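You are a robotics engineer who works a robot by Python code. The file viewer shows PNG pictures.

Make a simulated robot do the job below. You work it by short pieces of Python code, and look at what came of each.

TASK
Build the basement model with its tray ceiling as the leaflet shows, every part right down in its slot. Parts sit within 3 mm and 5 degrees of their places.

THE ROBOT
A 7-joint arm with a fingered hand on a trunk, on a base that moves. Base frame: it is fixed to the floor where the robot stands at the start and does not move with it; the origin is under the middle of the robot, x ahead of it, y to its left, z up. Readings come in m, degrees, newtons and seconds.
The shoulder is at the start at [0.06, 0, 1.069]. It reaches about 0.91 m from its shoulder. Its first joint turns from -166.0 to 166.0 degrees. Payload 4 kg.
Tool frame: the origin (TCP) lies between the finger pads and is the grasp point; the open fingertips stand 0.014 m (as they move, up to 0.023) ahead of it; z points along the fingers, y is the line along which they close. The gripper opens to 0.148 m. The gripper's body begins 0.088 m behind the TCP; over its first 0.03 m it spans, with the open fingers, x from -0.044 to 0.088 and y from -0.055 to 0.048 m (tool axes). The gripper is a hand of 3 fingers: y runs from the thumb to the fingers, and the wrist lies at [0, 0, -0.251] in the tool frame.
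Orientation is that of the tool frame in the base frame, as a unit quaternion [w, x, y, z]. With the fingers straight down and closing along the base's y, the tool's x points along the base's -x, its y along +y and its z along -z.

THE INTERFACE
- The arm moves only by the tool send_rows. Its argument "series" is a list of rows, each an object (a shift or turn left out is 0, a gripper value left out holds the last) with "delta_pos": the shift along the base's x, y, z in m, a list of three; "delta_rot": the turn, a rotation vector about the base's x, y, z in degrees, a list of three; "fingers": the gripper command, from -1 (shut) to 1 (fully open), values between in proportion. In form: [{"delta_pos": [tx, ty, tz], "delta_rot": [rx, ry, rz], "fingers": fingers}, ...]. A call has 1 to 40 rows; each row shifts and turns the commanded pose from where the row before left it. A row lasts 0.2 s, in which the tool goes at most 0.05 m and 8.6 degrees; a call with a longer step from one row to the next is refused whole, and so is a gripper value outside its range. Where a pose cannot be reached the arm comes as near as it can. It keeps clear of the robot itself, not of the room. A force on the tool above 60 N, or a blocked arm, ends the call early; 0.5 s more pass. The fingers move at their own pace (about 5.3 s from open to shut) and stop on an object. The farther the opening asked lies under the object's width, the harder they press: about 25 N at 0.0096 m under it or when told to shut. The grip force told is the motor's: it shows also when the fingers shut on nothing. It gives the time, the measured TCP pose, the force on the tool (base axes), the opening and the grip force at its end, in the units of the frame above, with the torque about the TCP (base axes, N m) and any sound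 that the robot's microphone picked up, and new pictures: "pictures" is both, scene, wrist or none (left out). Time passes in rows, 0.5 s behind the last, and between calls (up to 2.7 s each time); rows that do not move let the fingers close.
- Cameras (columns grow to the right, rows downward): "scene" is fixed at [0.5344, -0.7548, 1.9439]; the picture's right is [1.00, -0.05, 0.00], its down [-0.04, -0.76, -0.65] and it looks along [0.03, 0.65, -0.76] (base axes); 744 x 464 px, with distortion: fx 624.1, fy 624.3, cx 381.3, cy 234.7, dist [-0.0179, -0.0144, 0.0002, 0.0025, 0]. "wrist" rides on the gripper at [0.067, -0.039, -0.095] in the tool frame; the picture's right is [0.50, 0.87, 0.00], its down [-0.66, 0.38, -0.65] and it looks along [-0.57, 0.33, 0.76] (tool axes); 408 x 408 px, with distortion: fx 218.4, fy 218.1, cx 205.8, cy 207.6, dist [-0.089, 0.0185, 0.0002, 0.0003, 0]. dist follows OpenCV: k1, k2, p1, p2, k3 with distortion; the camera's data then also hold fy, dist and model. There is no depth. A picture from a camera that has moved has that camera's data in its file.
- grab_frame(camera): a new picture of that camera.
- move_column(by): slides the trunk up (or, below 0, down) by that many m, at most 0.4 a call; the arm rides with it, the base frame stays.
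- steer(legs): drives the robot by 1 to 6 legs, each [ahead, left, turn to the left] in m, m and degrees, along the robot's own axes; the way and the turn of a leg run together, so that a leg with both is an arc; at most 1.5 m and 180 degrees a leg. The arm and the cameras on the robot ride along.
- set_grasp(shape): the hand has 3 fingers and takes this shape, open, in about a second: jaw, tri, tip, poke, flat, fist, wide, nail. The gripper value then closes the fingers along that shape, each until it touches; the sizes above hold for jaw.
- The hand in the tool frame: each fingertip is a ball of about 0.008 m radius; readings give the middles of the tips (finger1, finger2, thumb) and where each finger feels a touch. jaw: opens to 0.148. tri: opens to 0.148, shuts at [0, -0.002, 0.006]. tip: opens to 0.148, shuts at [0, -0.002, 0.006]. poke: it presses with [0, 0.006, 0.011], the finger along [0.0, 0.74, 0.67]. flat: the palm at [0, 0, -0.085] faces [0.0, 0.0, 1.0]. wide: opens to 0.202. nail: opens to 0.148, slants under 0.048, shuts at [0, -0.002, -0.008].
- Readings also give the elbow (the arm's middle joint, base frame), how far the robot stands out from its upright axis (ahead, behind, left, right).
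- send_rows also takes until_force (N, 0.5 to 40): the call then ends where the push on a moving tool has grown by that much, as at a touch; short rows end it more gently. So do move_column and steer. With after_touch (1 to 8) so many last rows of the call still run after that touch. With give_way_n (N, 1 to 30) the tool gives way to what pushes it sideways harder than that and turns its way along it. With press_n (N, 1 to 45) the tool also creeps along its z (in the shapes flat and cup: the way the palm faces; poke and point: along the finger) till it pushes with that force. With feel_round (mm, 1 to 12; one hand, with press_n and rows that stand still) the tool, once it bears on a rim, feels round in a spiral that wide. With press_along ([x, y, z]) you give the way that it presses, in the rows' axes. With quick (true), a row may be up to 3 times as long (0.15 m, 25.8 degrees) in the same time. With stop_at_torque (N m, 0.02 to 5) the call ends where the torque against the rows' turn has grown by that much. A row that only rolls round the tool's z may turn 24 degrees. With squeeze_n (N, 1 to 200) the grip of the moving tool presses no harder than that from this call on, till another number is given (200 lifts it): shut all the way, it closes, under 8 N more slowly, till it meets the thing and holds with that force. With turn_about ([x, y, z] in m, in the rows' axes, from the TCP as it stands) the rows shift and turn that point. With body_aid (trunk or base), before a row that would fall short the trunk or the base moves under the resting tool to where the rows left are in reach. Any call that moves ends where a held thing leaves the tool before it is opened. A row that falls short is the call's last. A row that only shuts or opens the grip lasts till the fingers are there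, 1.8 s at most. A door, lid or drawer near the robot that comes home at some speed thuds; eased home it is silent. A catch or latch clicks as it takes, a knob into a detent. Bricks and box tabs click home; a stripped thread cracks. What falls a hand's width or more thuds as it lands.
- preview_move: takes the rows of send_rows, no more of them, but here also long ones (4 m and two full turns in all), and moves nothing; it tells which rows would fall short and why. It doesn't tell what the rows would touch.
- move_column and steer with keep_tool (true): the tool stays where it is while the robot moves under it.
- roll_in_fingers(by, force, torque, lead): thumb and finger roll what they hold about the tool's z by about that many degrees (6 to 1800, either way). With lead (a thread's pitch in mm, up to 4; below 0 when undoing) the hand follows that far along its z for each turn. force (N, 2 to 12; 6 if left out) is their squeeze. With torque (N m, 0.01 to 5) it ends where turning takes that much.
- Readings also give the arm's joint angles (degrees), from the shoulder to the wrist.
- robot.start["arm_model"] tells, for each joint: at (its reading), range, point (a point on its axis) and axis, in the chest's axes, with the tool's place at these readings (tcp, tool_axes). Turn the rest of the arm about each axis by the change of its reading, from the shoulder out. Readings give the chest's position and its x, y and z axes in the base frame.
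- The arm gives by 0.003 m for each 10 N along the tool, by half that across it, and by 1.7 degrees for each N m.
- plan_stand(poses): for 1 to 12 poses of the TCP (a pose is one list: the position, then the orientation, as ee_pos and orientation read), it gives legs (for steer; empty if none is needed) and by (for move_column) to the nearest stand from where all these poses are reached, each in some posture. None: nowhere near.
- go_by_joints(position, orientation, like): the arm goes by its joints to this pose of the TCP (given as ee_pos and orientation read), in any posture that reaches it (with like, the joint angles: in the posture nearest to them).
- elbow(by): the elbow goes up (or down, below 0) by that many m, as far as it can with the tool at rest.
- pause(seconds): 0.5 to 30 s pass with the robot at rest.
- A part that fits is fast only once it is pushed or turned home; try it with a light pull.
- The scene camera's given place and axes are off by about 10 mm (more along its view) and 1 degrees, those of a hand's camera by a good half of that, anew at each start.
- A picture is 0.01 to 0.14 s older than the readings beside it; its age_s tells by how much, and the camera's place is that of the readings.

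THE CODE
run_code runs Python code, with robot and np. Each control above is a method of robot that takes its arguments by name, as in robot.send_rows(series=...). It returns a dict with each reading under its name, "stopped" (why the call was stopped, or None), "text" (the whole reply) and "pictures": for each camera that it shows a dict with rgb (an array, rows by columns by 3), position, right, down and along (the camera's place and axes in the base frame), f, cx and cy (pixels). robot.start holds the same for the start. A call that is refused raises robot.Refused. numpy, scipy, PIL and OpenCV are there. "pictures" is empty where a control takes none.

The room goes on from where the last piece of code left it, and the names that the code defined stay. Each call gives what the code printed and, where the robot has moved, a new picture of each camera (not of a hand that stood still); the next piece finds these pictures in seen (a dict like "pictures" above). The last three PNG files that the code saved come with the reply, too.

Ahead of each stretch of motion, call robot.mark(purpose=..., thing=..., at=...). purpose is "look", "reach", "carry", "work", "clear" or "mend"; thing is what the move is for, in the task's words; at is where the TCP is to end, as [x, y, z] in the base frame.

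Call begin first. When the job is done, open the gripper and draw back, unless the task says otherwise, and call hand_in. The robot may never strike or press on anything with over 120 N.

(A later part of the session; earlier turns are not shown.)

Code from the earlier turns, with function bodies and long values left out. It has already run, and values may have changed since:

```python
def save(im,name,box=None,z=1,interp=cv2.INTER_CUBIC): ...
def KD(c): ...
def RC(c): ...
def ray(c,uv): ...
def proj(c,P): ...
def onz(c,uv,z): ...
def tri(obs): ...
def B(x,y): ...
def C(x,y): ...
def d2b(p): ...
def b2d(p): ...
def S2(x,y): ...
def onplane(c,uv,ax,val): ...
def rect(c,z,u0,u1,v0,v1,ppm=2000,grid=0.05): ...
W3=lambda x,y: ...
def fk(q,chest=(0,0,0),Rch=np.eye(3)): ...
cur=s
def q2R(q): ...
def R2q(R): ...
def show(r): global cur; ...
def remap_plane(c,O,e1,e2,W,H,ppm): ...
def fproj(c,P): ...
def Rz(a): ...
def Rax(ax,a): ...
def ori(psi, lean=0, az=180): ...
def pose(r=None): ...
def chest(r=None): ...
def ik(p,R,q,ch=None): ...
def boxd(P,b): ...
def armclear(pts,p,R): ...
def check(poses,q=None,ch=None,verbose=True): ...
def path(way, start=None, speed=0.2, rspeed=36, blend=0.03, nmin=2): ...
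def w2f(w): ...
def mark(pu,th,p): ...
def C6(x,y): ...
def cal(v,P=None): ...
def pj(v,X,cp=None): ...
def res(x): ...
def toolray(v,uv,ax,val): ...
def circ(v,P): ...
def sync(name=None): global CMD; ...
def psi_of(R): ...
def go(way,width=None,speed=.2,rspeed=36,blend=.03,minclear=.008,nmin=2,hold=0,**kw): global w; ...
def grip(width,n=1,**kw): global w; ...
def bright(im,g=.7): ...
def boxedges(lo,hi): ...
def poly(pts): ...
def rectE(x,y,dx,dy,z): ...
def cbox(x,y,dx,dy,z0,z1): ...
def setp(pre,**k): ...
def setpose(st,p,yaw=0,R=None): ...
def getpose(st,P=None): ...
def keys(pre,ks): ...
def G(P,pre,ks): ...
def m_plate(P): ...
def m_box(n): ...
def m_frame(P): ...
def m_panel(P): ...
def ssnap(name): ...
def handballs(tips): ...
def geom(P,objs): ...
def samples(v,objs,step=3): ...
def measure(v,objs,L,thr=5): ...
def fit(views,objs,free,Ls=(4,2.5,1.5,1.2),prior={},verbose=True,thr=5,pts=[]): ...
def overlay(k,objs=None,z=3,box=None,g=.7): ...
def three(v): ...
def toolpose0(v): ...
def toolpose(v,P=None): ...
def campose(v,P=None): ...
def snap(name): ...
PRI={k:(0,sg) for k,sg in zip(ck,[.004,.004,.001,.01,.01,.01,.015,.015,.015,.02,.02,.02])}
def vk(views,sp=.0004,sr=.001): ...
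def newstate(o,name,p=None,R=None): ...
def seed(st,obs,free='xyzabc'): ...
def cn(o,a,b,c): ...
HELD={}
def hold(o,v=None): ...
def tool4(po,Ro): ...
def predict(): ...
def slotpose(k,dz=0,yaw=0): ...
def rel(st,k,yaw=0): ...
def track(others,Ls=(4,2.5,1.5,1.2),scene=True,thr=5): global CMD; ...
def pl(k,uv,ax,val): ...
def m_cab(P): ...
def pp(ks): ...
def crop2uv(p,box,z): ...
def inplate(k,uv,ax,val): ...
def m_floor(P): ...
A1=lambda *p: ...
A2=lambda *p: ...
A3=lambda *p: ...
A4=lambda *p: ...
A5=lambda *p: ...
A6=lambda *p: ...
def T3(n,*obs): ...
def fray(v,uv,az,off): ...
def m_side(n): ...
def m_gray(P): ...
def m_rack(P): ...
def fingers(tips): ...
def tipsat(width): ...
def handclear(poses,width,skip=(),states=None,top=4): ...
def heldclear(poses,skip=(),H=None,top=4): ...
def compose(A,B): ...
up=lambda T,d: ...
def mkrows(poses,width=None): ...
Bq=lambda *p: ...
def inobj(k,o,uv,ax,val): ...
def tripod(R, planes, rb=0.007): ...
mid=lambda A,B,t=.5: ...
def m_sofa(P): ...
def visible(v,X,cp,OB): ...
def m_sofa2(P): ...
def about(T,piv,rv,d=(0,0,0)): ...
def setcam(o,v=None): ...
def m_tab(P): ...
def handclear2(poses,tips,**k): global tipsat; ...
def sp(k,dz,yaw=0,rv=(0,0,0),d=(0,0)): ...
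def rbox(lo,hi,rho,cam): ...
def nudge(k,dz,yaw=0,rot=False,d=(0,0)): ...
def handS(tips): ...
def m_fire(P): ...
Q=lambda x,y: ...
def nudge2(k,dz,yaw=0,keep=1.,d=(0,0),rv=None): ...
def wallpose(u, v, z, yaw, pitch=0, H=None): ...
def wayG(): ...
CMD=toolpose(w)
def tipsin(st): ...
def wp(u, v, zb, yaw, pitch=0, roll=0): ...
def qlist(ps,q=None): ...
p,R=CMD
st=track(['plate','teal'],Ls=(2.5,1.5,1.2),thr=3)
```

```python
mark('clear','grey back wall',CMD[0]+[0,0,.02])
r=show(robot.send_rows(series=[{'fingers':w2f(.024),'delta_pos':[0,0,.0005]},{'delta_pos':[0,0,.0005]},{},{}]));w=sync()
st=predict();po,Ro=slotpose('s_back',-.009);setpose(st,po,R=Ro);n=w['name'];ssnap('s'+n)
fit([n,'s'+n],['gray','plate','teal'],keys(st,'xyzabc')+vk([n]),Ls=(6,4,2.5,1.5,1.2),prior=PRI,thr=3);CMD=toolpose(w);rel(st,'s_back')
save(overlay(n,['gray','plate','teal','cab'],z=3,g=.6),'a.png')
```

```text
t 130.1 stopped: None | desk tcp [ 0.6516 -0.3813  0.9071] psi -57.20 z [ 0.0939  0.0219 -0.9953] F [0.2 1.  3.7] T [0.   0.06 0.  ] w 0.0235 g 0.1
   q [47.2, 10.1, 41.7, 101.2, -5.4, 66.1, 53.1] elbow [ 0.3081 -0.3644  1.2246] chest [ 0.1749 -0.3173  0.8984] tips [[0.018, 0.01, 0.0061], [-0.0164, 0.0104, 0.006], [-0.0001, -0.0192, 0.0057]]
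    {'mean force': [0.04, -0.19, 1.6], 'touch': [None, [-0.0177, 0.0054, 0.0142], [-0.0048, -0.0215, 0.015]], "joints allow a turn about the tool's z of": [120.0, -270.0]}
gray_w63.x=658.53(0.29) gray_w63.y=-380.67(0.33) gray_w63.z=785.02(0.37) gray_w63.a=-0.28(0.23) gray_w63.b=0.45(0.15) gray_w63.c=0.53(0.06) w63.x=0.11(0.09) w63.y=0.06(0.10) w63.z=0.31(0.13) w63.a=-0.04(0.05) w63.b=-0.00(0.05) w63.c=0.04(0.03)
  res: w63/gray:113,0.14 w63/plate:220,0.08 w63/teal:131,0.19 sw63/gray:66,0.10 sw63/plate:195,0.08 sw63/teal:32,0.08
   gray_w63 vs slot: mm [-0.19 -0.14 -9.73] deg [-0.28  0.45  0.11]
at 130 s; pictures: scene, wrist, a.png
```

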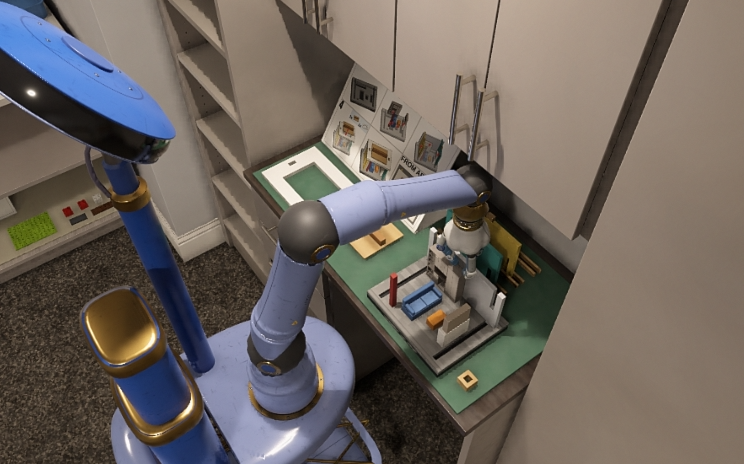

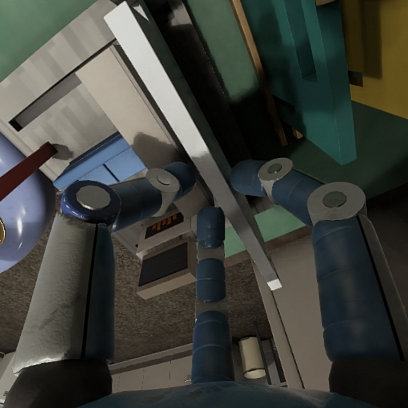

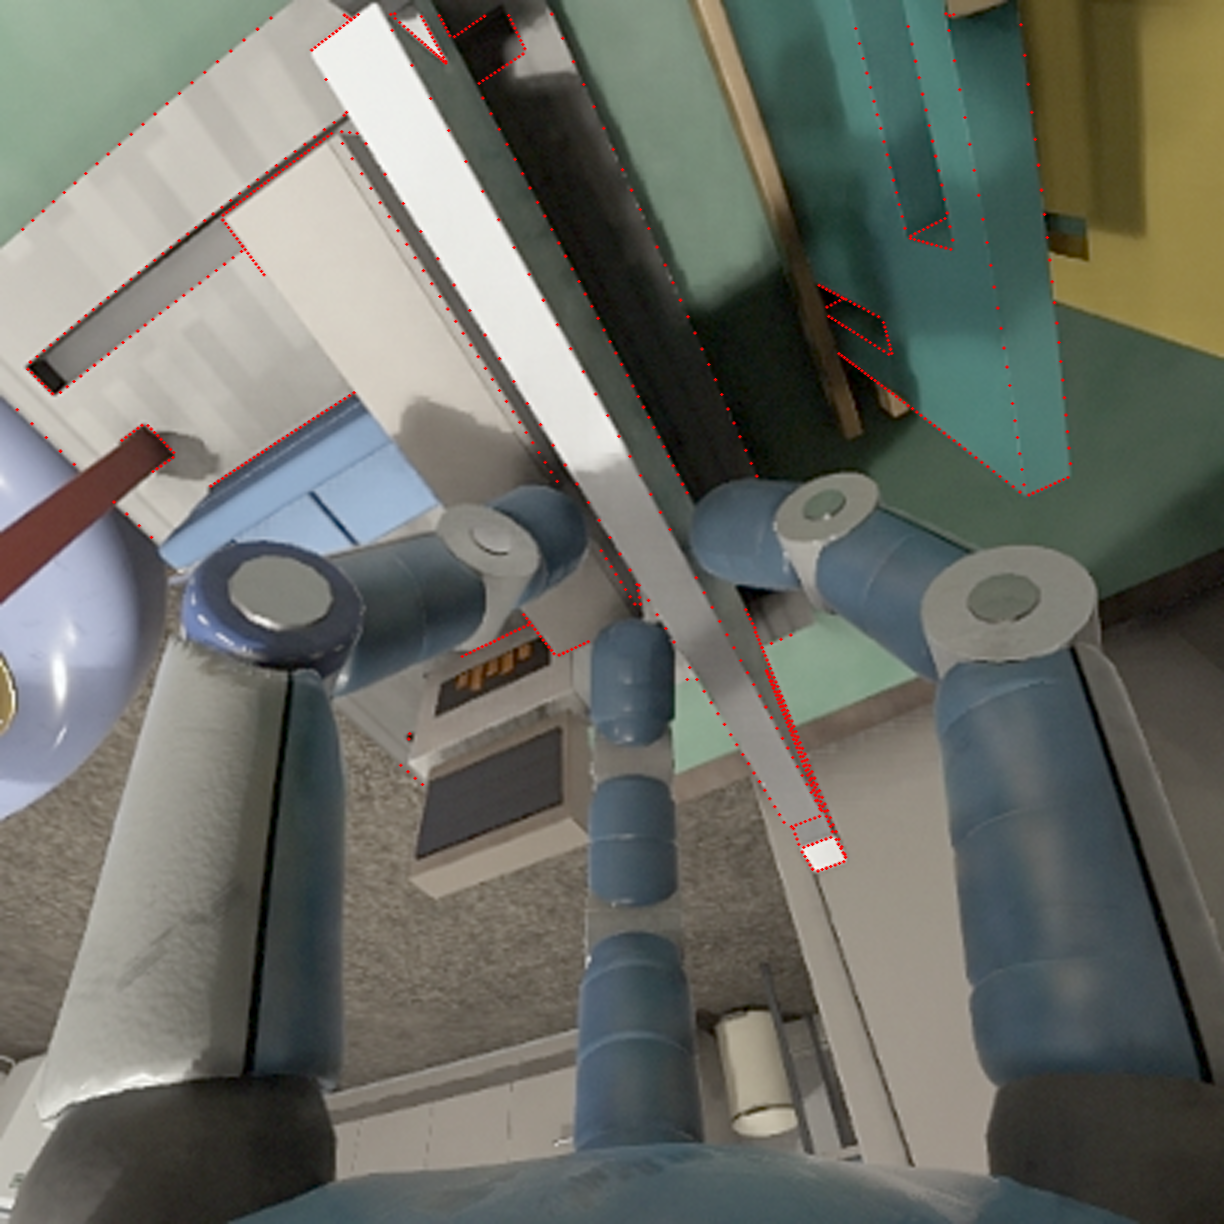

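```python
newstate('gray','grayF',*sp('s_back',-.01,rv=(0,0,.1),d=(-.0001,-.0001)));HELD.clear()
pt,Rt=getpose('teal0')
def sidegrasp(st,psi_obj,pairside,x,z,lean=14):
    po,Ro=getpose(st);R=Ro@ori(psi_obj,lean,180);tip=po+Ro@[x,.0035*pairside,z];return tip-R@[0,0,.006],R
TT=sidegrasp('teal0',90,+1,-.004,.1135);print(TT[0],TT[1][:,2])
HT=about(TT,TT[0],[0,-12,0],[0,0,.030])
def wayT():
    p,R=CMD
    return [(p+[0,0,.012],R),(p+[.002,.002,.024],ori(-55,20)),([.70,-.345,.931],ori(-28,27,160)),(HT[0]+[-.008,-.004,.008],mid(HT[1],ori(-10,28,150))),HT]
ps=path(wayT(),speed=.12,blend=.006);c,e,q=check(ps);handclear(ps[1:],.034,top=7);qlist(ps)
ps=path([about(TT,TT[0],[0,-3,0],[0,0,.014]),TT],start=HT,speed=.06,blend=.003);c,e,q=check(ps,q=q);handclear(ps,.034,top=5)
HELD.update(o='teal',p=(pt-TT[0])@TT[1],R=TT[1].T@Rt)
def swp(u,v,zb,yaw,pit=0,tilt=0):
    # side wall: bottom centre, yaw from the rack pose, pit: top toward the robot (desk axes), tilt: in its plane, slot end up
    return tool4([u,v,zb],Rax([0,-1,0],pit)@Rz(yaw-89.6)@Rax([0,-1,0],tilt))
wy=[swp(.7366,-.3214,.789,0),swp(.745,-.40,.792,7,7),swp(.765,-.475,.794,36,9),swp(.785,-.525,.796,64,8),swp(.765,-.537,.797,90,6),swp(.66,-.535,.803,90,6),swp(.60,-.53,.84,90,6),swp(.585,-.52,.912,90,3),tool4(*sp('s_R',.116))]
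ps=path(wy,start=TT,speed=.12,blend=.012);c,e,q2=check(ps,q=q);handclear(ps,.012,skip=('teal',),top=5);heldclear(ps[2:],top=9);qlist(ps,q);HELD.clear()
```

```text
[ 0.7404 -0.3159  0.8903] [-0.0009 -0.2419 -0.9703]
check: n 13 ik err 0.0000 clear (np.float64(0.005), 'cupboard', 12) q end [ 30.  25.  51.  87. -38.  73.  29.] elbow [ 0.388 -0.372  1.195] wrist [ 0.69  -0.255  1.158]
   hand clear mm [('gray', (5.3, 4, 71)), ('teal', (7.5, 11, 71)), ('cab', (16.5, 0, 71)), ('yel', (25.4, 11, 23)), ('fire', (59.0, 0, 39)), ('sofa', (80.0, 0, 71)), ('post', (98.9, 1, 55))]
0 [ 0.653 -0.381  0.915] [ 47.  10.  42. 100.  -5.  67.  53.] el [ 0.31 -0.36  1.23] reach 0.480 0.013 cupboard e0.0000
1 [ 0.654 -0.38   0.924] [ 50.   5.  42. 104.  -1.  62.  49.] el [ 0.29 -0.34  1.23] reach 0.465 0.012 cupboard e0.0000
2 [ 0.655 -0.379  0.929] [ 53.  -1.  41. 109.   5.  54.  42.] el [ 0.27 -0.32  1.24] reach 0.441 0.020 cupboard e0.0000
3 [ 0.662 -0.373  0.931] [ 52.  -3.  42. 111.   4.  51.  39.] el [ 0.26 -0.31  1.24] reach 0.435 0.024 cupboard e0.0000
4 [ 0.673 -0.365  0.931] [ 50.  -2.  44. 110.  -1.  49.  39.] el [ 0.27 -0.31  1.24] reach 0.437 0.023 cupboard e0.0000
5 [ 0.683 -0.357  0.931] [ 49.  -0.  46. 110.  -6.  47.  39.] el [ 0.27 -0.32  1.24] reach 0.438 0.024 cupboard e0.0000
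6 [ 0.694 -0.349  0.931] [ 47.   1.  48. 110. -12.  46.  39.] el [ 0.27 -0.32  1.23] reach 0.440 0.027 cupboard e0.0000
7 [ 0.704 -0.342  0.931] [ 45.   4.  49. 108. -19.  47.  39.] el [ 0.29 -0.33  1.23] reach 0.448 0.027 cupboard e0.0000
8 [ 0.713 -0.335  0.93 ] [ 43.   8.  51. 104. -25.  52.  38.] el [ 0.31 -0.34  1.23] reach 0.464 0.021 cupboard e0.0000
9 [ 0.722 -0.328  0.929] [ 39.  13.  52. 100. -30.  57.  36.] el [ 0.33 -0.35  1.22] reach 0.480 0.015 cupboard e0.0000
10 [ 0.731 -0.321  0.928] [ 35.  17.  52.  96. -35.  63.  34.] el [ 0.35 -0.36  1.21] reach 0.497 0.011 cupboard e0.0000
11 [ 0.738 -0.317  0.923] [ 32.  22.  52.  90. -37.  70.  30.] el [ 0.38 -0.37  1.2 ] reach 0.519 0.006 cupboard e0.0000
12 [ 0.74  -0.316  0.92 ] [ 30.  25.  51.  87. -38.  73.  29.] el [ 0.39 -0.37  1.2 ] reach 0.528 0.005 cupboard e0.0000
check: n 5 ik err 0.0000 clear (np.float64(0.006), 'cupboard', 0) q end [ 24.  35.  49.  77. -39.  85.  26.] elbow [ 0.44  -0.377  1.161] wrist [ 0.741 -0.255  1.134]
   hand clear mm [('teal', (3.0, 4, 47)), ('yel', (17.6, 4, 14)), ('gray', (24.4, 4, 59)), ('cab', (43.6, 4, 60)), ('plate', (85.8, 4, 71))]
check: n 30 ik err 0.0001 clear (np.float64(0.009), 'cupboard', 3) q end [117.  24. 114.  95. -21.  81. -93.] elbow [ 0.207 -0.444  1.211] wrist [ 0.526 -0.473  1.273]
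   hand clear mm [('wallR', (19.3, 16)), ('gray', (19.4, 18, 17)), ('yel', (25.2, 0, 15)), ('cupboard', (47.9, 29)), ('cab', (50.7, 4, 61))]
   held clear mm [('plate', (4.2, 12)), ('rack', (5.5, 6)), ('gray', (6.9, 27)), ('holder', (17.6, 19)), ('fire', (22.8, 27)), ('yel', (33.7, 3)), ('cab', (45.1, 6)), ('wallR', (46.0, 10)), ('back', (54.0, 10))]
0 [ 0.74  -0.316  0.898] [ 24.  34.  49.  76. -38.  86.  26.] el [ 0.44 -0.38  1.16] reach 0.564 0.016 cupboard e0.0001
1 [ 0.739 -0.327  0.909] [ 26.  33.  50.  77. -38.  86.  23.] el [ 0.43 -0.38  1.17] reach 0.561 0.010 cupboard e0.0000
2 [ 0.737 -0.35   0.909] [ 31.  30.  51.  81. -38.  81.  20.] el [ 0.41 -0.39  1.18] reach 0.548 0.009 cupboard e0.0000
3 [ 0.735 -0.374  0.91 ] [ 36.  28.  52.  85. -38.  76.  16.] el [ 0.39 -0.4   1.19] reach 0.536 0.009 cupboard e0.0000
4 [ 0.734 -0.396  0.911] [ 41.  26.  53.  88. -37.  72.  11.] el [ 0.38 -0.4   1.19] reach 0.526 0.011 cupboard e0.0000
5 [ 0.737 -0.415  0.911] [ 45.  25.  54.  89. -38.  69.   3.] el [ 0.37 -0.41  1.19] reach 0.520 0.013 cupboard e0.0000
6 [ 0.74  -0.433  0.911] [ 49.  25.  56.  91. -38.  66.  -6.] el [ 0.36 -0.42  1.2 ] reach 0.517 0.015 cupboard e0.0000
7 [ 0.743 -0.451  0.912] [ 53.  25.  58.  91. -38.  63. -15.] el [ 0.36 -0.43  1.19] reach 0.514 0.018 cupboard e0.0000
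8 [ 0.746 -0.468  0.912] [ 57.  26.  59.  91. -38.  61. -24.] el [ 0.35 -0.44  1.19] reach 0.514 0.021 cupboard e0.0000
9 [ 0.751 -0.481  0.912] [ 60.  28.  61.  90. -38.  60. -33.] el [ 0.35 -0.45  1.19] reach 0.517 0.022 cupboard e0.0000
10 [ 0.756 -0.494  0.913] [ 62.  30.  63.  89. -39.  60. -42.] el [ 0.35 -0.46  1.18] reach 0.522 0.023 cupboard e0.0000
11 [ 0.76  -0.507  0.913] [ 64.  32.  65.  87. -39.  60. -50.] el [ 0.35 -0.48  1.17] reach 0.529 0.025 cupboard e0.0000
12 [ 0.764 -0.519  0.914] [ 65.  35.  67.  85. -40.  61. -59.] el [ 0.35 -0.49  1.17] reach 0.536 0.027 cupboard e0.0000
13 [ 0.76  -0.523  0.914] [ 68.  36.  69.  85. -40.  62. -67.] el [ 0.35 -0.5   1.16] reach 0.537 0.028 cupboard e0.0000
14 [ 0.755 -0.527  0.914] [ 70.  38.  71.  85. -40.  63. -75.] el [ 0.34 -0.51  1.16] reach 0.537 0.030 cupboard e0.0000
15 [ 0.75  -0.531  0.915] [ 72.  39.  74.  84. -40.  64. -83.] el [ 0.34 -0.52  1.15] reach 0.539 0.026 wallR e0.0000
16 [ 0.739 -0.533  0.916] [ 75.  40.  76.  86. -39.  65. -88.] el [ 0.33 -0.52  1.15] reach 0.534 0.016 wallR e0.0000
17 [ 0.716 -0.533  0.917] [ 81.  37.  79.  90. -37.  63. -89.] el [ 0.3  -0.52  1.16] reach 0.517 0.016 wallR e0.0000
18 [ 0.692 -0.532  0.918] [ 87.  35.  83.  95. -35.  62. -90.] el [ 0.28 -0.51  1.17] reach 0.500 0.022 wallR e0.0000
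19 [ 0.669 -0.532  0.92 ] [ 94.  34.  87.  99. -34.  61. -92.] el [ 0.26 -0.51  1.18] reach 0.483 0.030 wallR e0.0000
20 [ 0.645 -0.531  0.922] [101.  32.  92. 103. -32.  60. -93.] el [ 0.24 -0.5   1.18] reach 0.468 0.030 wallR e0.0000
21 [ 0.625 -0.53   0.932] [108.  32.  98. 105. -30.  61. -94.] el [ 0.22 -0.49  1.19] reach 0.459 0.035 wallR e0.0000
22 [ 0.605 -0.528  0.944] [115.  31. 104. 107. -29.  63. -95.] el [ 0.2  -0.48  1.19] reach 0.452 0.045 wallR e0.0000
23 [ 0.586 -0.527  0.957] [121.  32. 109. 108. -28.  65. -96.] el [ 0.18 -0.48  1.19] reach 0.449 0.056 wallR e0.0000
24 [ 0.58  -0.524  0.978] [122.  32. 112. 105. -27.  69. -96.] el [ 0.18 -0.48  1.19] reach 0.460 0.061 wallR e0.0000
25 [ 0.577 -0.521  1.001] [122.  31. 113. 101. -26.  74. -97.] el [ 0.18 -0.47  1.2 ] reach 0.477 0.062 cupboard e0.0000
26 [ 0.574 -0.517  1.024] [121.  29. 114.  97. -25.  78. -97.] el [ 0.19 -0.46  1.2 ] reach 0.493 0.052 cupboard e0.0000
27 [ 0.578 -0.5    1.031] [120.  27. 114.  95. -23.  80. -96.] el [ 0.19 -0.46  1.2 ] reach 0.498 0.042 cupboard e0.0000
28 [ 0.584 -0.48   1.03 ] [118.  25. 114.  95. -22.  81. -94.] el [ 0.2  -0.45  1.21] reach 0.499 0.029 handleR e0.0000
29 [ 0.586 -0.473  1.03 ] [117.  24. 114.  95. -21.  81. -93.] el [ 0.21 -0.44  1.21] reach 0.499 0.020 handleR e0.0001
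at 130 s; pictures: none, as the robot has not moved
```

```python
HT=about(TT,TT[0],[0,-22,0],[-.001,0,.028])
def wayT():
    p,R=CMD
    return [(p+[0,0,.012],R),(p+[.002,.002,.025],ori(-55,20)),([.70,-.345,.934],ori(-28,28,160)),(HT[0]+[-.008,-.004,.010],mid(HT[1],ori(-10,32,150))),HT,about(TT,TT[0],[0,-8,0],[0,0,.016]),up(TT,.008)]
ps=path(wayT(),speed=.12,blend=.006);c,e,q=check(ps);handclear(ps[1:],.038,top=7);qlist(ps)
for i in range(9,len(ps)): handclear([ps[i]],.038,top=2)
```

```text
check: n 16 ik err 0.0000 clear (np.float64(0.012), 'cupboard', 13) q end [ 24.  35.  50.  76. -39.  87.  26.] elbow [ 0.439 -0.377  1.162] wrist [ 0.741 -0.255  1.142]
   hand clear mm [('teal', (4.0, 14, 23)), ('gray', (6.1, 4, 71)), ('cab', (16.4, 0, 71)), ('yel', (19.5, 14, 15)), ('fire', (57.7, 0, 39)), ('sofa', (79.3, 0, 71)), ('plate', (93.0, 14, 71))]
0 [ 0.653 -0.381  0.915] [ 47.  10.  42. 100.  -5.  67.  53.] el [ 0.31 -0.36  1.23] reach 0.480 0.013 cupboard e0.0000
1 [ 0.654 -0.38   0.924] [ 50.   5.  42. 103.  -2.  63.  49.] el [ 0.29 -0.35  1.23] reach 0.467 0.012 cupboard e0.0000
2 [ 0.655 -0.379  0.93 ] [ 52.  -1.  41. 109.   5.  55.  43.] el [ 0.27 -0.32  1.24] reach 0.444 0.018 cupboard e0.0000
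3 [ 0.661 -0.374  0.933] [ 52.  -3.  42. 111.   5.  51.  39.] el [ 0.26 -0.31  1.24] reach 0.435 0.024 cupboard e0.0000
4 [ 0.671 -0.367  0.933] [ 51.  -2.  44. 111.   0.  49.  39.] el [ 0.26 -0.31  1.24] reach 0.436 0.023 cupboard e0.0000
5 [ 0.681 -0.359  0.933] [ 49.  -1.  46. 110.  -5.  47.  39.] el [ 0.27 -0.31  1.24] reach 0.437 0.024 cupboard e0.0000
6 [ 0.691 -0.352  0.934] [ 48.  -0.  47. 110. -10.  46.  39.] el [ 0.27 -0.32  1.24] reach 0.438 0.026 cupboard e0.0000
7 [ 0.701 -0.344  0.934] [ 46.   1.  49. 110. -16.  45.  39.] el [ 0.28 -0.32  1.23] reach 0.439 0.028 cupboard e0.0000
8 [ 0.71  -0.337  0.932] [ 44.   4.  51. 108. -23.  47.  39.] el [ 0.29 -0.33  1.23] reach 0.449 0.028 cupboard e0.0000
9 [ 0.719 -0.329  0.93 ] [ 41.   8.  52. 105. -30.  50.  39.] el [ 0.3  -0.34  1.23] reach 0.458 0.028 cupboard e0.0000
10 [ 0.729 -0.322  0.929] [ 38.  11.  52. 103. -35.  53.  38.] el [ 0.32 -0.35  1.22] reach 0.467 0.027 cupboard e0.0000
11 [ 0.738 -0.316  0.919] [ 35.  16.  53.  99. -39.  58.  34.] el [ 0.35 -0.36  1.22] reach 0.484 0.023 cupboard e0.0000
12 [ 0.74  -0.316  0.913] [ 32.  22.  52.  92. -39.  67.  32.] el [ 0.38 -0.37  1.2 ] reach 0.510 0.014 cupboard e0.0000
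13 [ 0.74  -0.316  0.907] [ 29.  28.  51.  85. -39.  76.  29.] el [ 0.4  -0.38  1.19] reach 0.535 0.012 cupboard e0.0000
14 [ 0.74  -0.316  0.901] [ 25.  33.  50.  79. -39.  84.  27.] el [ 0.43 -0.38  1.17] reach 0.557 0.014 cupboard e0.0000
15 [ 0.74  -0.316  0.898] [ 24.  35.  50.  76. -39.  87.  26.] el [ 0.44 -0.38  1.16] reach 0.564 0.017 cupboard e0.0000
   hand clear mm [('gray', (15.9, 0, 63)), ('teal', (16.1, 0, 23))]
   hand clear mm [('teal', (13.2, 0, 23)), ('gray', (20.0, 0, 61))]
   hand clear mm [('teal', (8.4, 0, 71)), ('gray', (21.2, 0, 59))]
   hand clear mm [('teal', (8.6, 0, 71)), ('gray', (22.9, 0, 60))]
   hand clear mm [('teal', (6.9, 0, 23)), ('yel', (23.8, 0, 22))]
   hand clear mm [('teal', (4.4, 0, 23)), ('yel', (21.0, 0, 17))]
   hand clear mm [('teal', (4.0, 0, 23)), ('yel', (19.5, 0, 15))]
at 130 s; pictures: none, as the robot has not moved
```

```python
mark('reach','teal side wall',TT[0])
r=go(wayT(),width={1:.038},speed=.12,blend=.006)
def look(objs,thr=3,Ls=(2.5,1.5,1.2),free=[]):
    global CMD
    n=w['name'];ssnap('s'+n);fit([n,'s'+n],objs,free+vk([n]),Ls=Ls,prior=PRI,thr=thr);CMD=toolpose(w)
look(['teal','yel','gray','plate']);tipsin('teal0');print((CMD[0]-TT[0])*1000)
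save(overlay(w['name'],['gray','plate','teal','yel'],z=3,g=.6),'a.png')
```

```text
check: n 16 ik err 0.0000 clear (np.float64(0.012), 'cupboard', 13) q end [ 24.  35.  50.  76. -39.  87.  26.] elbow [ 0.439 -0.377  1.162] wrist [ 0.741 -0.255  1.142]
t 133.7 stopped: None | desk tcp [ 0.7402 -0.3168  0.8957] psi 0.46 z [ 0.0011 -0.2417 -0.9704] F [0.8 0.1 0.1] T [-0.01  0.04  0.  ] w 0.038 g 0.1
   q [23.5, 34.0, 48.1, 76.8, -37.9, 85.9, 25.4] elbow [ 0.4394 -0.3753  1.1657] chest [ 0.1752 -0.3173  0.8982] tips [[0.0236, 0.0127, 0.006], [-0.0224, 0.013, 0.0067], [0.0003, -0.0272, 0.006]]
    {"joints allow a turn about the tool's z of": [160.0, -210.0]}
   w64 true [ 0.7403 -0.316   0.8963] err mm [-0. -0. -2.] deg [-0.03 -0.1   0.06]
w64.x=0.25(0.03) w64.y=-0.58(0.04) w64.z=0.23(0.05) w64.a=0.01(0.03) w64.b=0.06(0.03) w64.c=0.07(0.02)
  res: w64/teal:236,0.24 w64/yel:212,0.25 w64/gray:160,0.29 w64/plate:81,0.10 sw64/teal:77,0.10 sw64/yel:56,0.16 sw64/gray:100,0.17 sw64/plate:190,0.09
   tips in part [[-26.3, 16.4, 114.0], [18.5, 16.8, 124.5], [-3.6, -23.5, 119.7]]
[ 0.2175 -0.6324  6.2553]
at 134 s; pictures: scene, wrist, a.png
```

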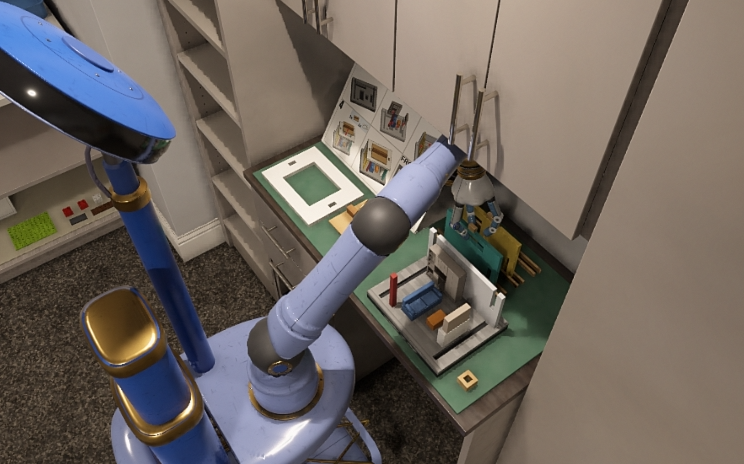

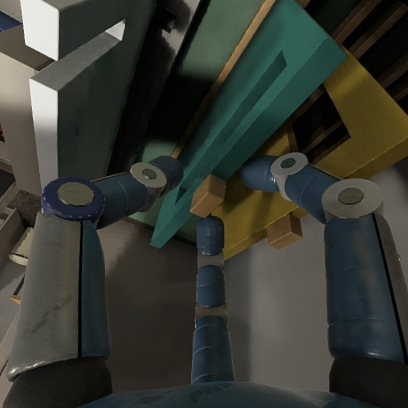

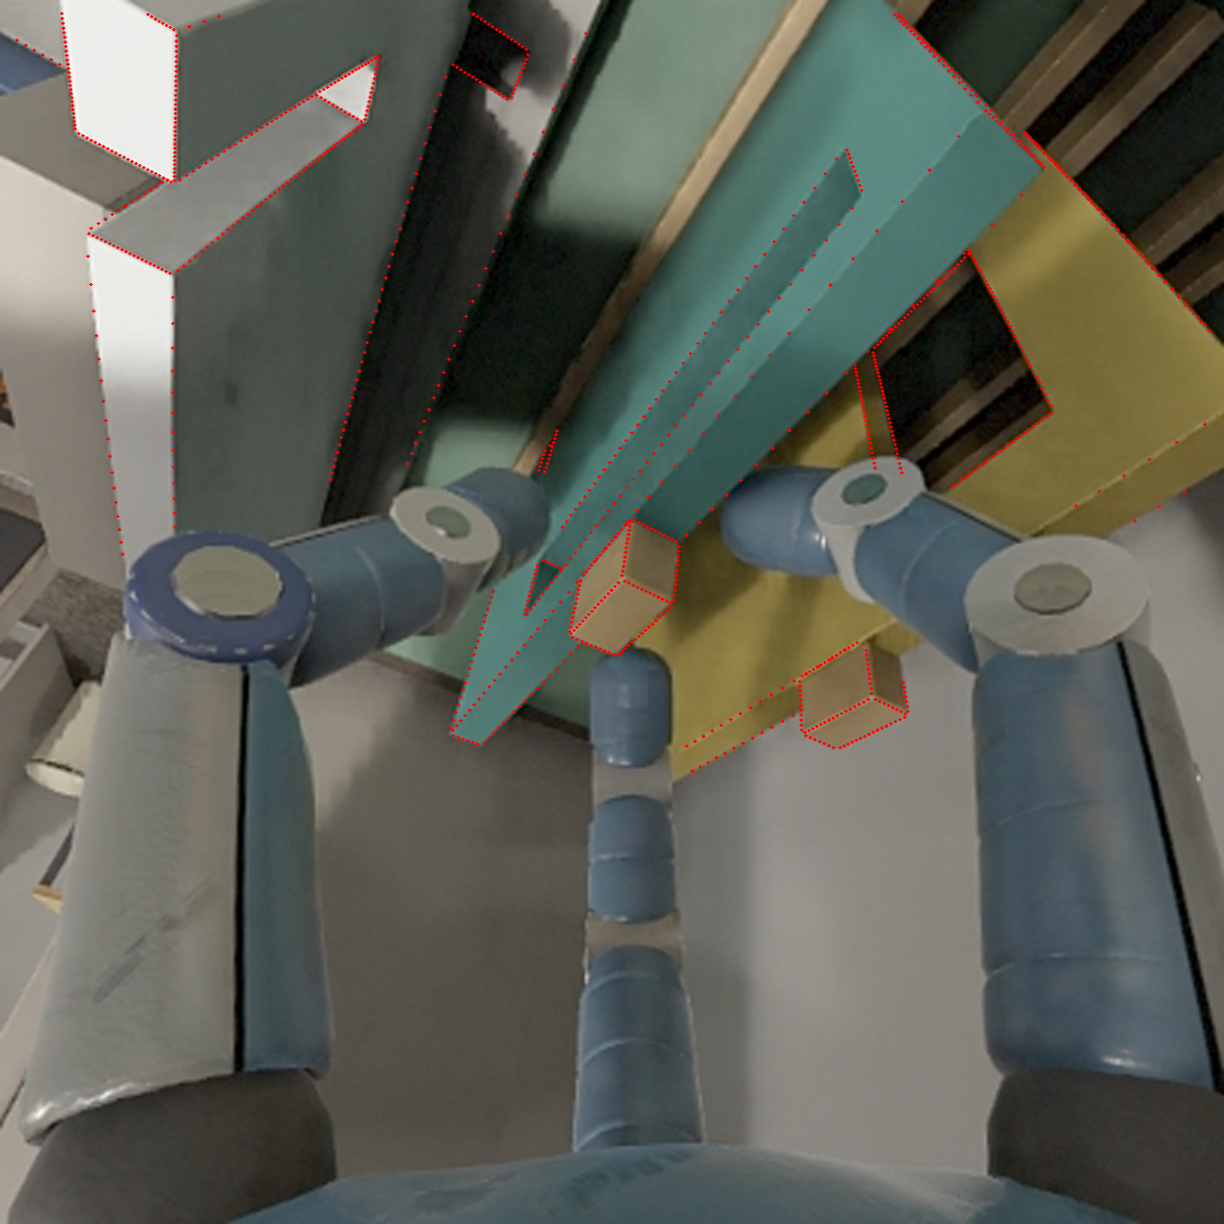

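```python
r=go([(TT[0]+[0,0,.0003],CMD[1])],width=.03,speed=.03,blend=.001)
look(['teal','yel','gray','plate']);tipsin('teal0');dz=(CMD[0]-TT[0])[2];print((CMD[0]-TT[0])*1000)
if -.0008<dz<.0015:
    r=grip(.004,n=3,squeeze_n=6);hold('teal')
    st=track(['yel','gray','plate'],Ls=(4,2.5,1.5,1.2),thr=3);tipsin(st)
    save(overlay(w['name'],['gray','yel','teal'],z=3,g=.6),'a.png')
```

```text
check: n 2 ik err 0.0000 clear (np.float64(0.018), 'cupboard', 0) q end [ 24.  34.  48.  77. -38.  85.  26.] elbow [ 0.439 -0.375  1.163] wrist [ 0.74  -0.255  1.134]
t 134.6 stopped: None | desk tcp [ 0.7403 -0.3162  0.89  ] psi 0.31 z [ 0.0018 -0.2434 -0.9699] F [ 0.3 -0.2  0.3] T [0.   0.   0.02] w 0.0315 g 0.1
   q [23.6, 34.0, 47.9, 77.9, -38.0, 84.8, 25.9] elbow [ 0.4394 -0.3753  1.1657] chest [ 0.1751 -0.3174  0.8982] tips [[0.0178, 0.0096, 0.0052], [-0.019, 0.0108, 0.0051], [-0.0009, -0.0218, 0.0044]]
    {"joints allow a turn about the tool's z of": [160.0, -210.0]}
   w65 true [ 0.7401 -0.316   0.8907] err mm [-0.3 -0.1  0. ] deg [-0.07 -0.2  -0.12]
w65.x=-0.40(0.03) w65.y=0.17(0.05) w65.z=0.41(0.04) w65.a=-0.01(0.03) w65.b=0.08(0.03) w65.c=0.10(0.03)
  res: w65/teal:220,0.26 w65/yel:128,0.34 w65/gray:180,0.27 w65/plate:88,0.10 sw65/teal:73,0.08 sw65/yel:51,0.15 sw65/gray:100,0.17 sw65/plate:192,0.09
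   tips in part [[-21.6, 12.4, 110.7], [14.1, 13.6, 119.8], [-3.6, -19.0, 116.0]]
[-0.7168  0.0806  0.7458]
t 136.4 stopped: None | desk tcp [ 0.7403 -0.3162  0.8897] psi 0.31 z [ 0.0018 -0.2434 -0.9699] F [-0.4  0.1 -0.4] T [ 0.04 -0.01 -0.02] w 0.0115 g 5.9
   q [23.6, 34.0, 47.9, 77.9, -38.0, 84.8, 25.9] elbow [ 0.4394 -0.3753  1.1657] chest [ 0.1751 -0.3174  0.8982] tips [[0.0072, 0.0085, 0.0054], [-0.0096, 0.007, 0.0041], [0.0001, -0.0153, 0.0061]]
    {'mean force': [0.09, 0.08, 0.02], 'touch': [[0.0067, 0.0014, 0.005], [-0.0089, 0.0008, 0.0042], [0.0006, -0.0093, 0.0056]], "joints allow a turn about the tool's z of": [160.0, -210.0]}
   w66 true [ 0.7401 -0.316   0.8905]
   in hand [ 23.8758  -3.6838 117.1752] [ 0.06 14.08 -0.24]
teal_w66.x=738.32(0.13) teal_w66.y=-321.14(0.22) teal_w66.z=771.10(0.17) teal_w66.a=0.22(0.13) teal_w66.b=-1.20(0.07) teal_w66.c=-89.55(0.08) w66.x=-0.29(0.05) w66.y=0.16(0.06) w66.z=0.25(0.06) w66.a=0.01(0.04) w66.b=0.09(0.04) w66.c=0.07(0.03)
  res: w66/teal:245,0.20 w66/yel:133,0.29 w66/gray:199,0.23 w66/plate:93,0.15 sw66/teal:68,0.13 sw66/yel:49,0.17 sw66/gray:100,0.16 sw66/plate:189,0.08
   in hand [ 23.9693  -1.4861 117.3105] [-0.29 14.28  1.24]
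   tips in part [[-11.4, 12.3, 112.4], [4.6, 11.0, 117.8], [-4.3, -11.4, 113.9]]
at 136 s; pictures: scene, wrist, a.png
```

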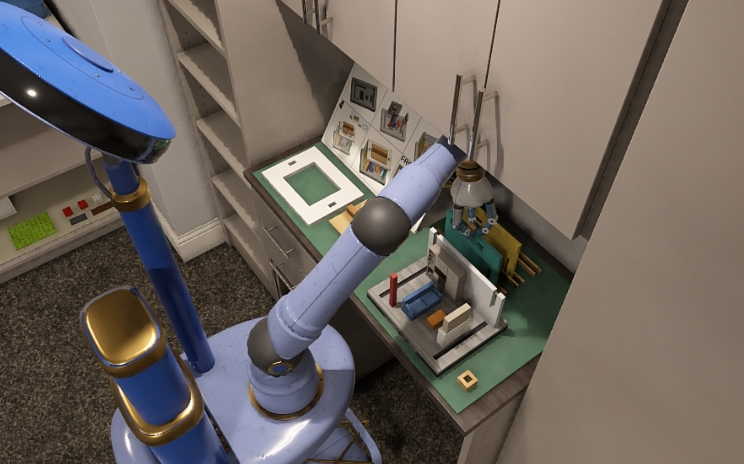

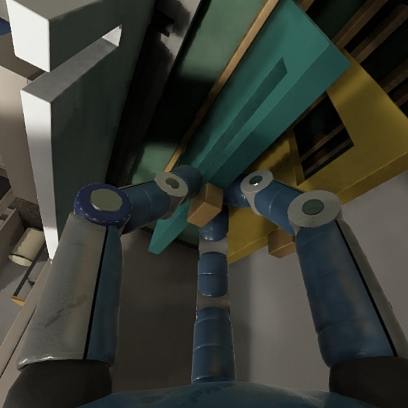

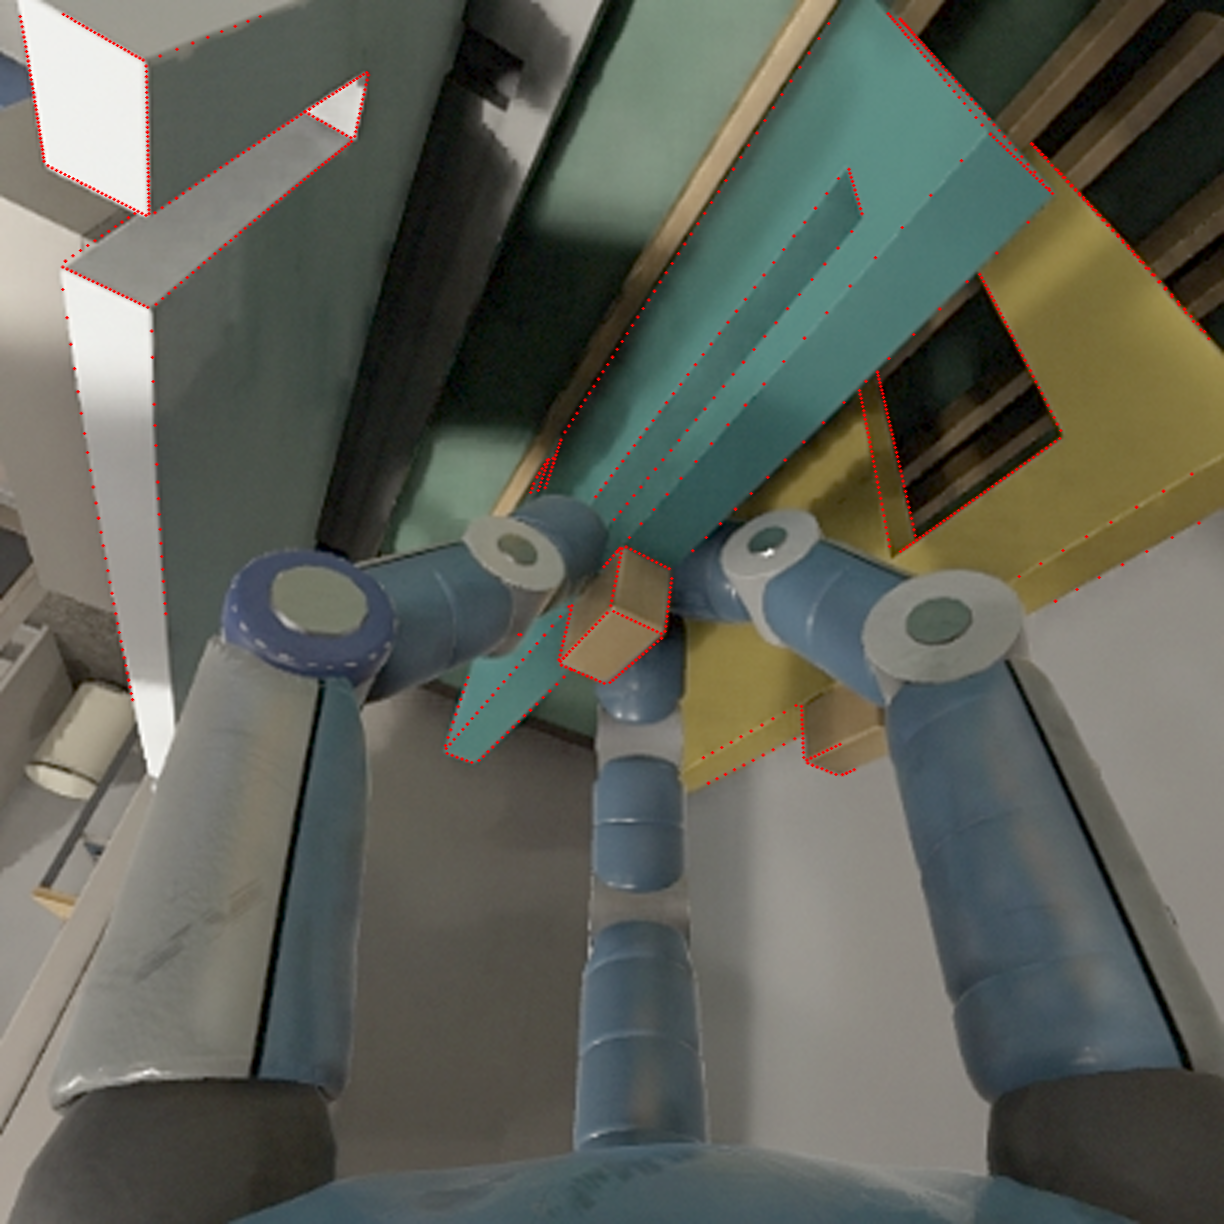

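```python
mark('carry','teal side wall',tool4(*slotpose('s_R',-.008))[0])
r=go([up(CMD,.018)],speed=.04,blend=.002)
st=track(['yel','gray','plate'],Ls=(6,4,2.5,1.5,1.2),thr=3);tipsin(st)
save(overlay(w['name'],['gray','yel','teal'],z=3,g=.6),'a.png')
wy=[swp(.755,-.385,.795,5,10),swp(.775,-.475,.798,34,11),swp(.795,-.53,.800,62,9),swp(.77,-.535,.801,90,7),swp(.66,-.532,.808,90,7),swp(.60,-.53,.84,90,6),swp(.585,-.522,.917,90,3),tool4(*sp('s_R',.122)),tool4(*sp('s_R',.115))]
ps=path(wy,speed=.12,blend=.012);c,e,q2=check(ps);handclear2(ps,cur['fingertips'],skip=('teal',),top=5);heldclear(ps,top=9);qlist(ps)
```

```text
check: n 4 ik err 0.0001 clear (np.float64(0.01), 'cupboard', 3) q end [ 23.  34.  48.  75. -38.  88.  25.] elbow [ 0.436 -0.372  1.165] wrist [ 0.739 -0.255  1.152]
t 137.5 stopped: None | desk tcp [ 0.7397 -0.3151  0.9081] psi 0.47 z [ 0.0038 -0.2424 -0.9702] F [ 0.1  0.9 -2. ] T [ 0.    0.   -0.02] w 0.011 g 6.0
   q [22.9, 33.4, 47.9, 75.2, -37.4, 87.4, 24.7] elbow [ 0.4346 -0.3708  1.1683] chest [ 0.1752 -0.3174  0.8982] tips [[0.0074, 0.0065, 0.0052], [-0.0092, 0.0059, 0.0041], [0.0002, -0.0147, 0.0063]]
    {'touch': [[0.0079, -0.0001, 0.0052], [-0.0095, -0.0004, 0.0046], [-0.0002, -0.0097, 0.0059]], "joints allow a turn about the tool's z of": [160.0, -210.0]}
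   w67 true [ 0.74   -0.3146  0.9091] err mm [0.2 1.2 0.4] deg [-0.01 -0.13  0.01]
teal_w67.x=741.57(0.11) teal_w67.y=-319.10(0.14) teal_w67.z=789.23(0.16) teal_w67.a=0.44(0.08) teal_w67.b=-2.87(0.06) teal_w67.c=-87.20(0.06) w67.x=0.15(0.05) w67.y=0.34(0.08) w67.z=-0.10(0.07) w67.a=0.04(0.04) w67.b=0.06(0.04) w67.c=0.04(0.03)
  res: w67/teal:253,0.16 w67/yel:108,0.29 w67/gray:162,0.24 w67/plate:113,0.16 sw67/teal:91,0.14 sw67/yel:50,0.16 sw67/gray:100,0.18 sw67/plate:189,0.08
   in hand [ 24.3966   1.2831 117.381 ] [ 1.6  14.44  2.9 ]
   tips in part [[-11.1, 11.2, 112.5], [4.7, 10.2, 117.7], [-4.7, -10.2, 114.3]]
check: n 29 ik err 0.0000 clear (np.float64(0.007), 'cupboard', 2) q end [123.  21. 118.  97. -21.  79. -92.] elbow [ 0.205 -0.423  1.219] wrist [ 0.524 -0.457  1.272]
   hand clear mm [('gray', (19.2, 17, 18)), ('yel', (26.3, 0, 15)), ('wallR', (27.1, 15)), ('cupboard', (45.6, 27)), ('fire', (55.1, 19, 15))]
   held clear mm [('gray', (5.9, 28)), ('rack', (6.1, 7)), ('plate', (9.9, 13)), ('yel', (21.7, 4)), ('fire', (21.9, 28)), ('holder', (21.9, 20)), ('wallR', (39.0, 10)), ('back', (45.4, 11)), ('cab', (54.8, 6))]
0 [ 0.74  -0.322  0.91 ] [ 24.  33.  48.  77. -37.  86.  24.] el [ 0.43 -0.37  1.17] reach 0.564 0.009 cupboard e0.0000
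1 [ 0.739 -0.344  0.911] [ 29.  30.  49.  80. -37.  82.  22.] el [ 0.41 -0.38  1.18] reach 0.552 0.007 cupboard e0.0000
2 [ 0.739 -0.368  0.913] [ 33.  27.  49.  84. -37.  77.  19.] el [ 0.4  -0.39  1.19] reach 0.540 0.007 cupboard e0.0000
3 [ 0.74  -0.391  0.914] [ 37.  26.  50.  86. -37.  73.  13.] el [ 0.39 -0.4   1.19] reach 0.532 0.008 cupboard e0.0000
4 [ 0.744 -0.413  0.914] [ 42.  25.  51.  87. -38.  70.   4.] el [ 0.38 -0.4   1.19] reach 0.528 0.010 cupboard e0.0000
5 [ 0.748 -0.435  0.915] [ 46.  25.  53.  88. -39.  67.  -5.] el [ 0.37 -0.41  1.19] reach 0.524 0.012 cupboard e0.0000
6 [ 0.751 -0.457  0.915] [ 50.  26.  54.  89. -39.  64. -14.] el [ 0.36 -0.42  1.19] reach 0.522 0.014 cupboard e0.0000
7 [ 0.756 -0.475  0.916] [ 53.  27.  56.  88. -39.  62. -23.] el [ 0.36 -0.43  1.19] reach 0.524 0.016 cupboard e0.0000
8 [ 0.761 -0.489  0.916] [ 56.  28.  57.  87. -40.  61. -32.] el [ 0.36 -0.44  1.19] reach 0.528 0.018 cupboard e0.0000
9 [ 0.766 -0.503  0.917] [ 58.  30.  59.  86. -40.  61. -41.] el [ 0.36 -0.46  1.18] reach 0.534 0.019 cupboard e0.0000
10 [ 0.771 -0.517  0.918] [ 60.  32.  61.  84. -41.  61. -50.] el [ 0.36 -0.47  1.17] reach 0.540 0.021 cupboard e0.0000
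11 [ 0.77  -0.524  0.918] [ 62.  34.  63.  84. -41.  61. -59.] el [ 0.36 -0.48  1.17] reach 0.541 0.023 cupboard e0.0000
12 [ 0.764 -0.526  0.918] [ 66.  34.  66.  85. -40.  61. -67.] el [ 0.35 -0.49  1.17] reach 0.537 0.024 cupboard e0.0000
13 [ 0.758 -0.528  0.919] [ 69.  35.  69.  86. -40.  61. -75.] el [ 0.34 -0.49  1.17] reach 0.534 0.026 cupboard e0.0000
14 [ 0.751 -0.53   0.919] [ 71.  36.  72.  86. -39.  61. -83.] el [ 0.33 -0.5   1.16] reach 0.532 0.027 cupboard e0.0000
15 [ 0.733 -0.53   0.92 ] [ 76.  35.  75.  90. -38.  60. -86.] el [ 0.32 -0.5   1.17] reach 0.520 0.027 wallR e0.0000
16 [ 0.709 -0.529  0.922] [ 83.  32.  78.  95. -35.  59. -87.] el [ 0.29 -0.5   1.18] reach 0.502 0.027 cupboard e0.0000
17 [ 0.686 -0.528  0.923] [ 90.  29.  83.  99. -33.  57. -89.] el [ 0.27 -0.49  1.19] reach 0.484 0.027 cupboard e0.0000
18 [ 0.662 -0.528  0.925] [ 98.  28.  88. 103. -31.  56. -91.] el [ 0.25 -0.48  1.2 ] reach 0.467 0.033 cupboard e0.0000
19 [ 0.638 -0.527  0.928] [107.  26.  95. 107. -29.  56. -93.] el [ 0.23 -0.47  1.2 ] reach 0.453 0.042 wallR e0.0000
20 [ 0.617 -0.526  0.939] [115.  26. 102. 108. -27.  58. -94.] el [ 0.21 -0.46  1.2 ] reach 0.446 0.048 wallR e0.0000
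21 [ 0.596 -0.526  0.951] [123.  27. 109. 109. -27.  60. -95.] el [ 0.19 -0.46  1.2 ] reach 0.441 0.057 wallR e0.0000
22 [ 0.582 -0.524  0.966] [127.  28. 114. 109. -27.  64. -95.] el [ 0.17 -0.45  1.2 ] reach 0.444 0.066 wallR e0.0000
23 [ 0.578 -0.522  0.99 ] [127.  28. 116. 105. -26.  69. -96.] el [ 0.18 -0.45  1.2 ] reach 0.460 0.069 wallR e0.0000
24 [ 0.576 -0.52   1.013] [127.  27. 117. 101. -25.  74. -96.] el [ 0.18 -0.45  1.21] reach 0.478 0.057 cupboard e0.0000
25 [ 0.575 -0.514  1.033] [126.  25. 117.  97. -23.  78. -96.] el [ 0.19 -0.44  1.21] reach 0.494 0.049 cupboard e0.0000
26 [ 0.58  -0.493  1.036] [125.  23. 118.  96. -22.  79. -95.] el [ 0.2  -0.43  1.21] reach 0.496 0.035 handleR e0.0000
27 [ 0.586 -0.474  1.035] [123.  21. 118.  96. -21.  80. -93.] el [ 0.2  -0.42  1.22] reach 0.496 0.014 handleR e0.0000
28 [ 0.586 -0.471  1.029] [123.  21. 118.  97. -21.  79. -92.] el [ 0.2  -0.42  1.22] reach 0.493 0.012 handleR e0.0000
at 138 s; pictures: scene, wrist, a.png
```

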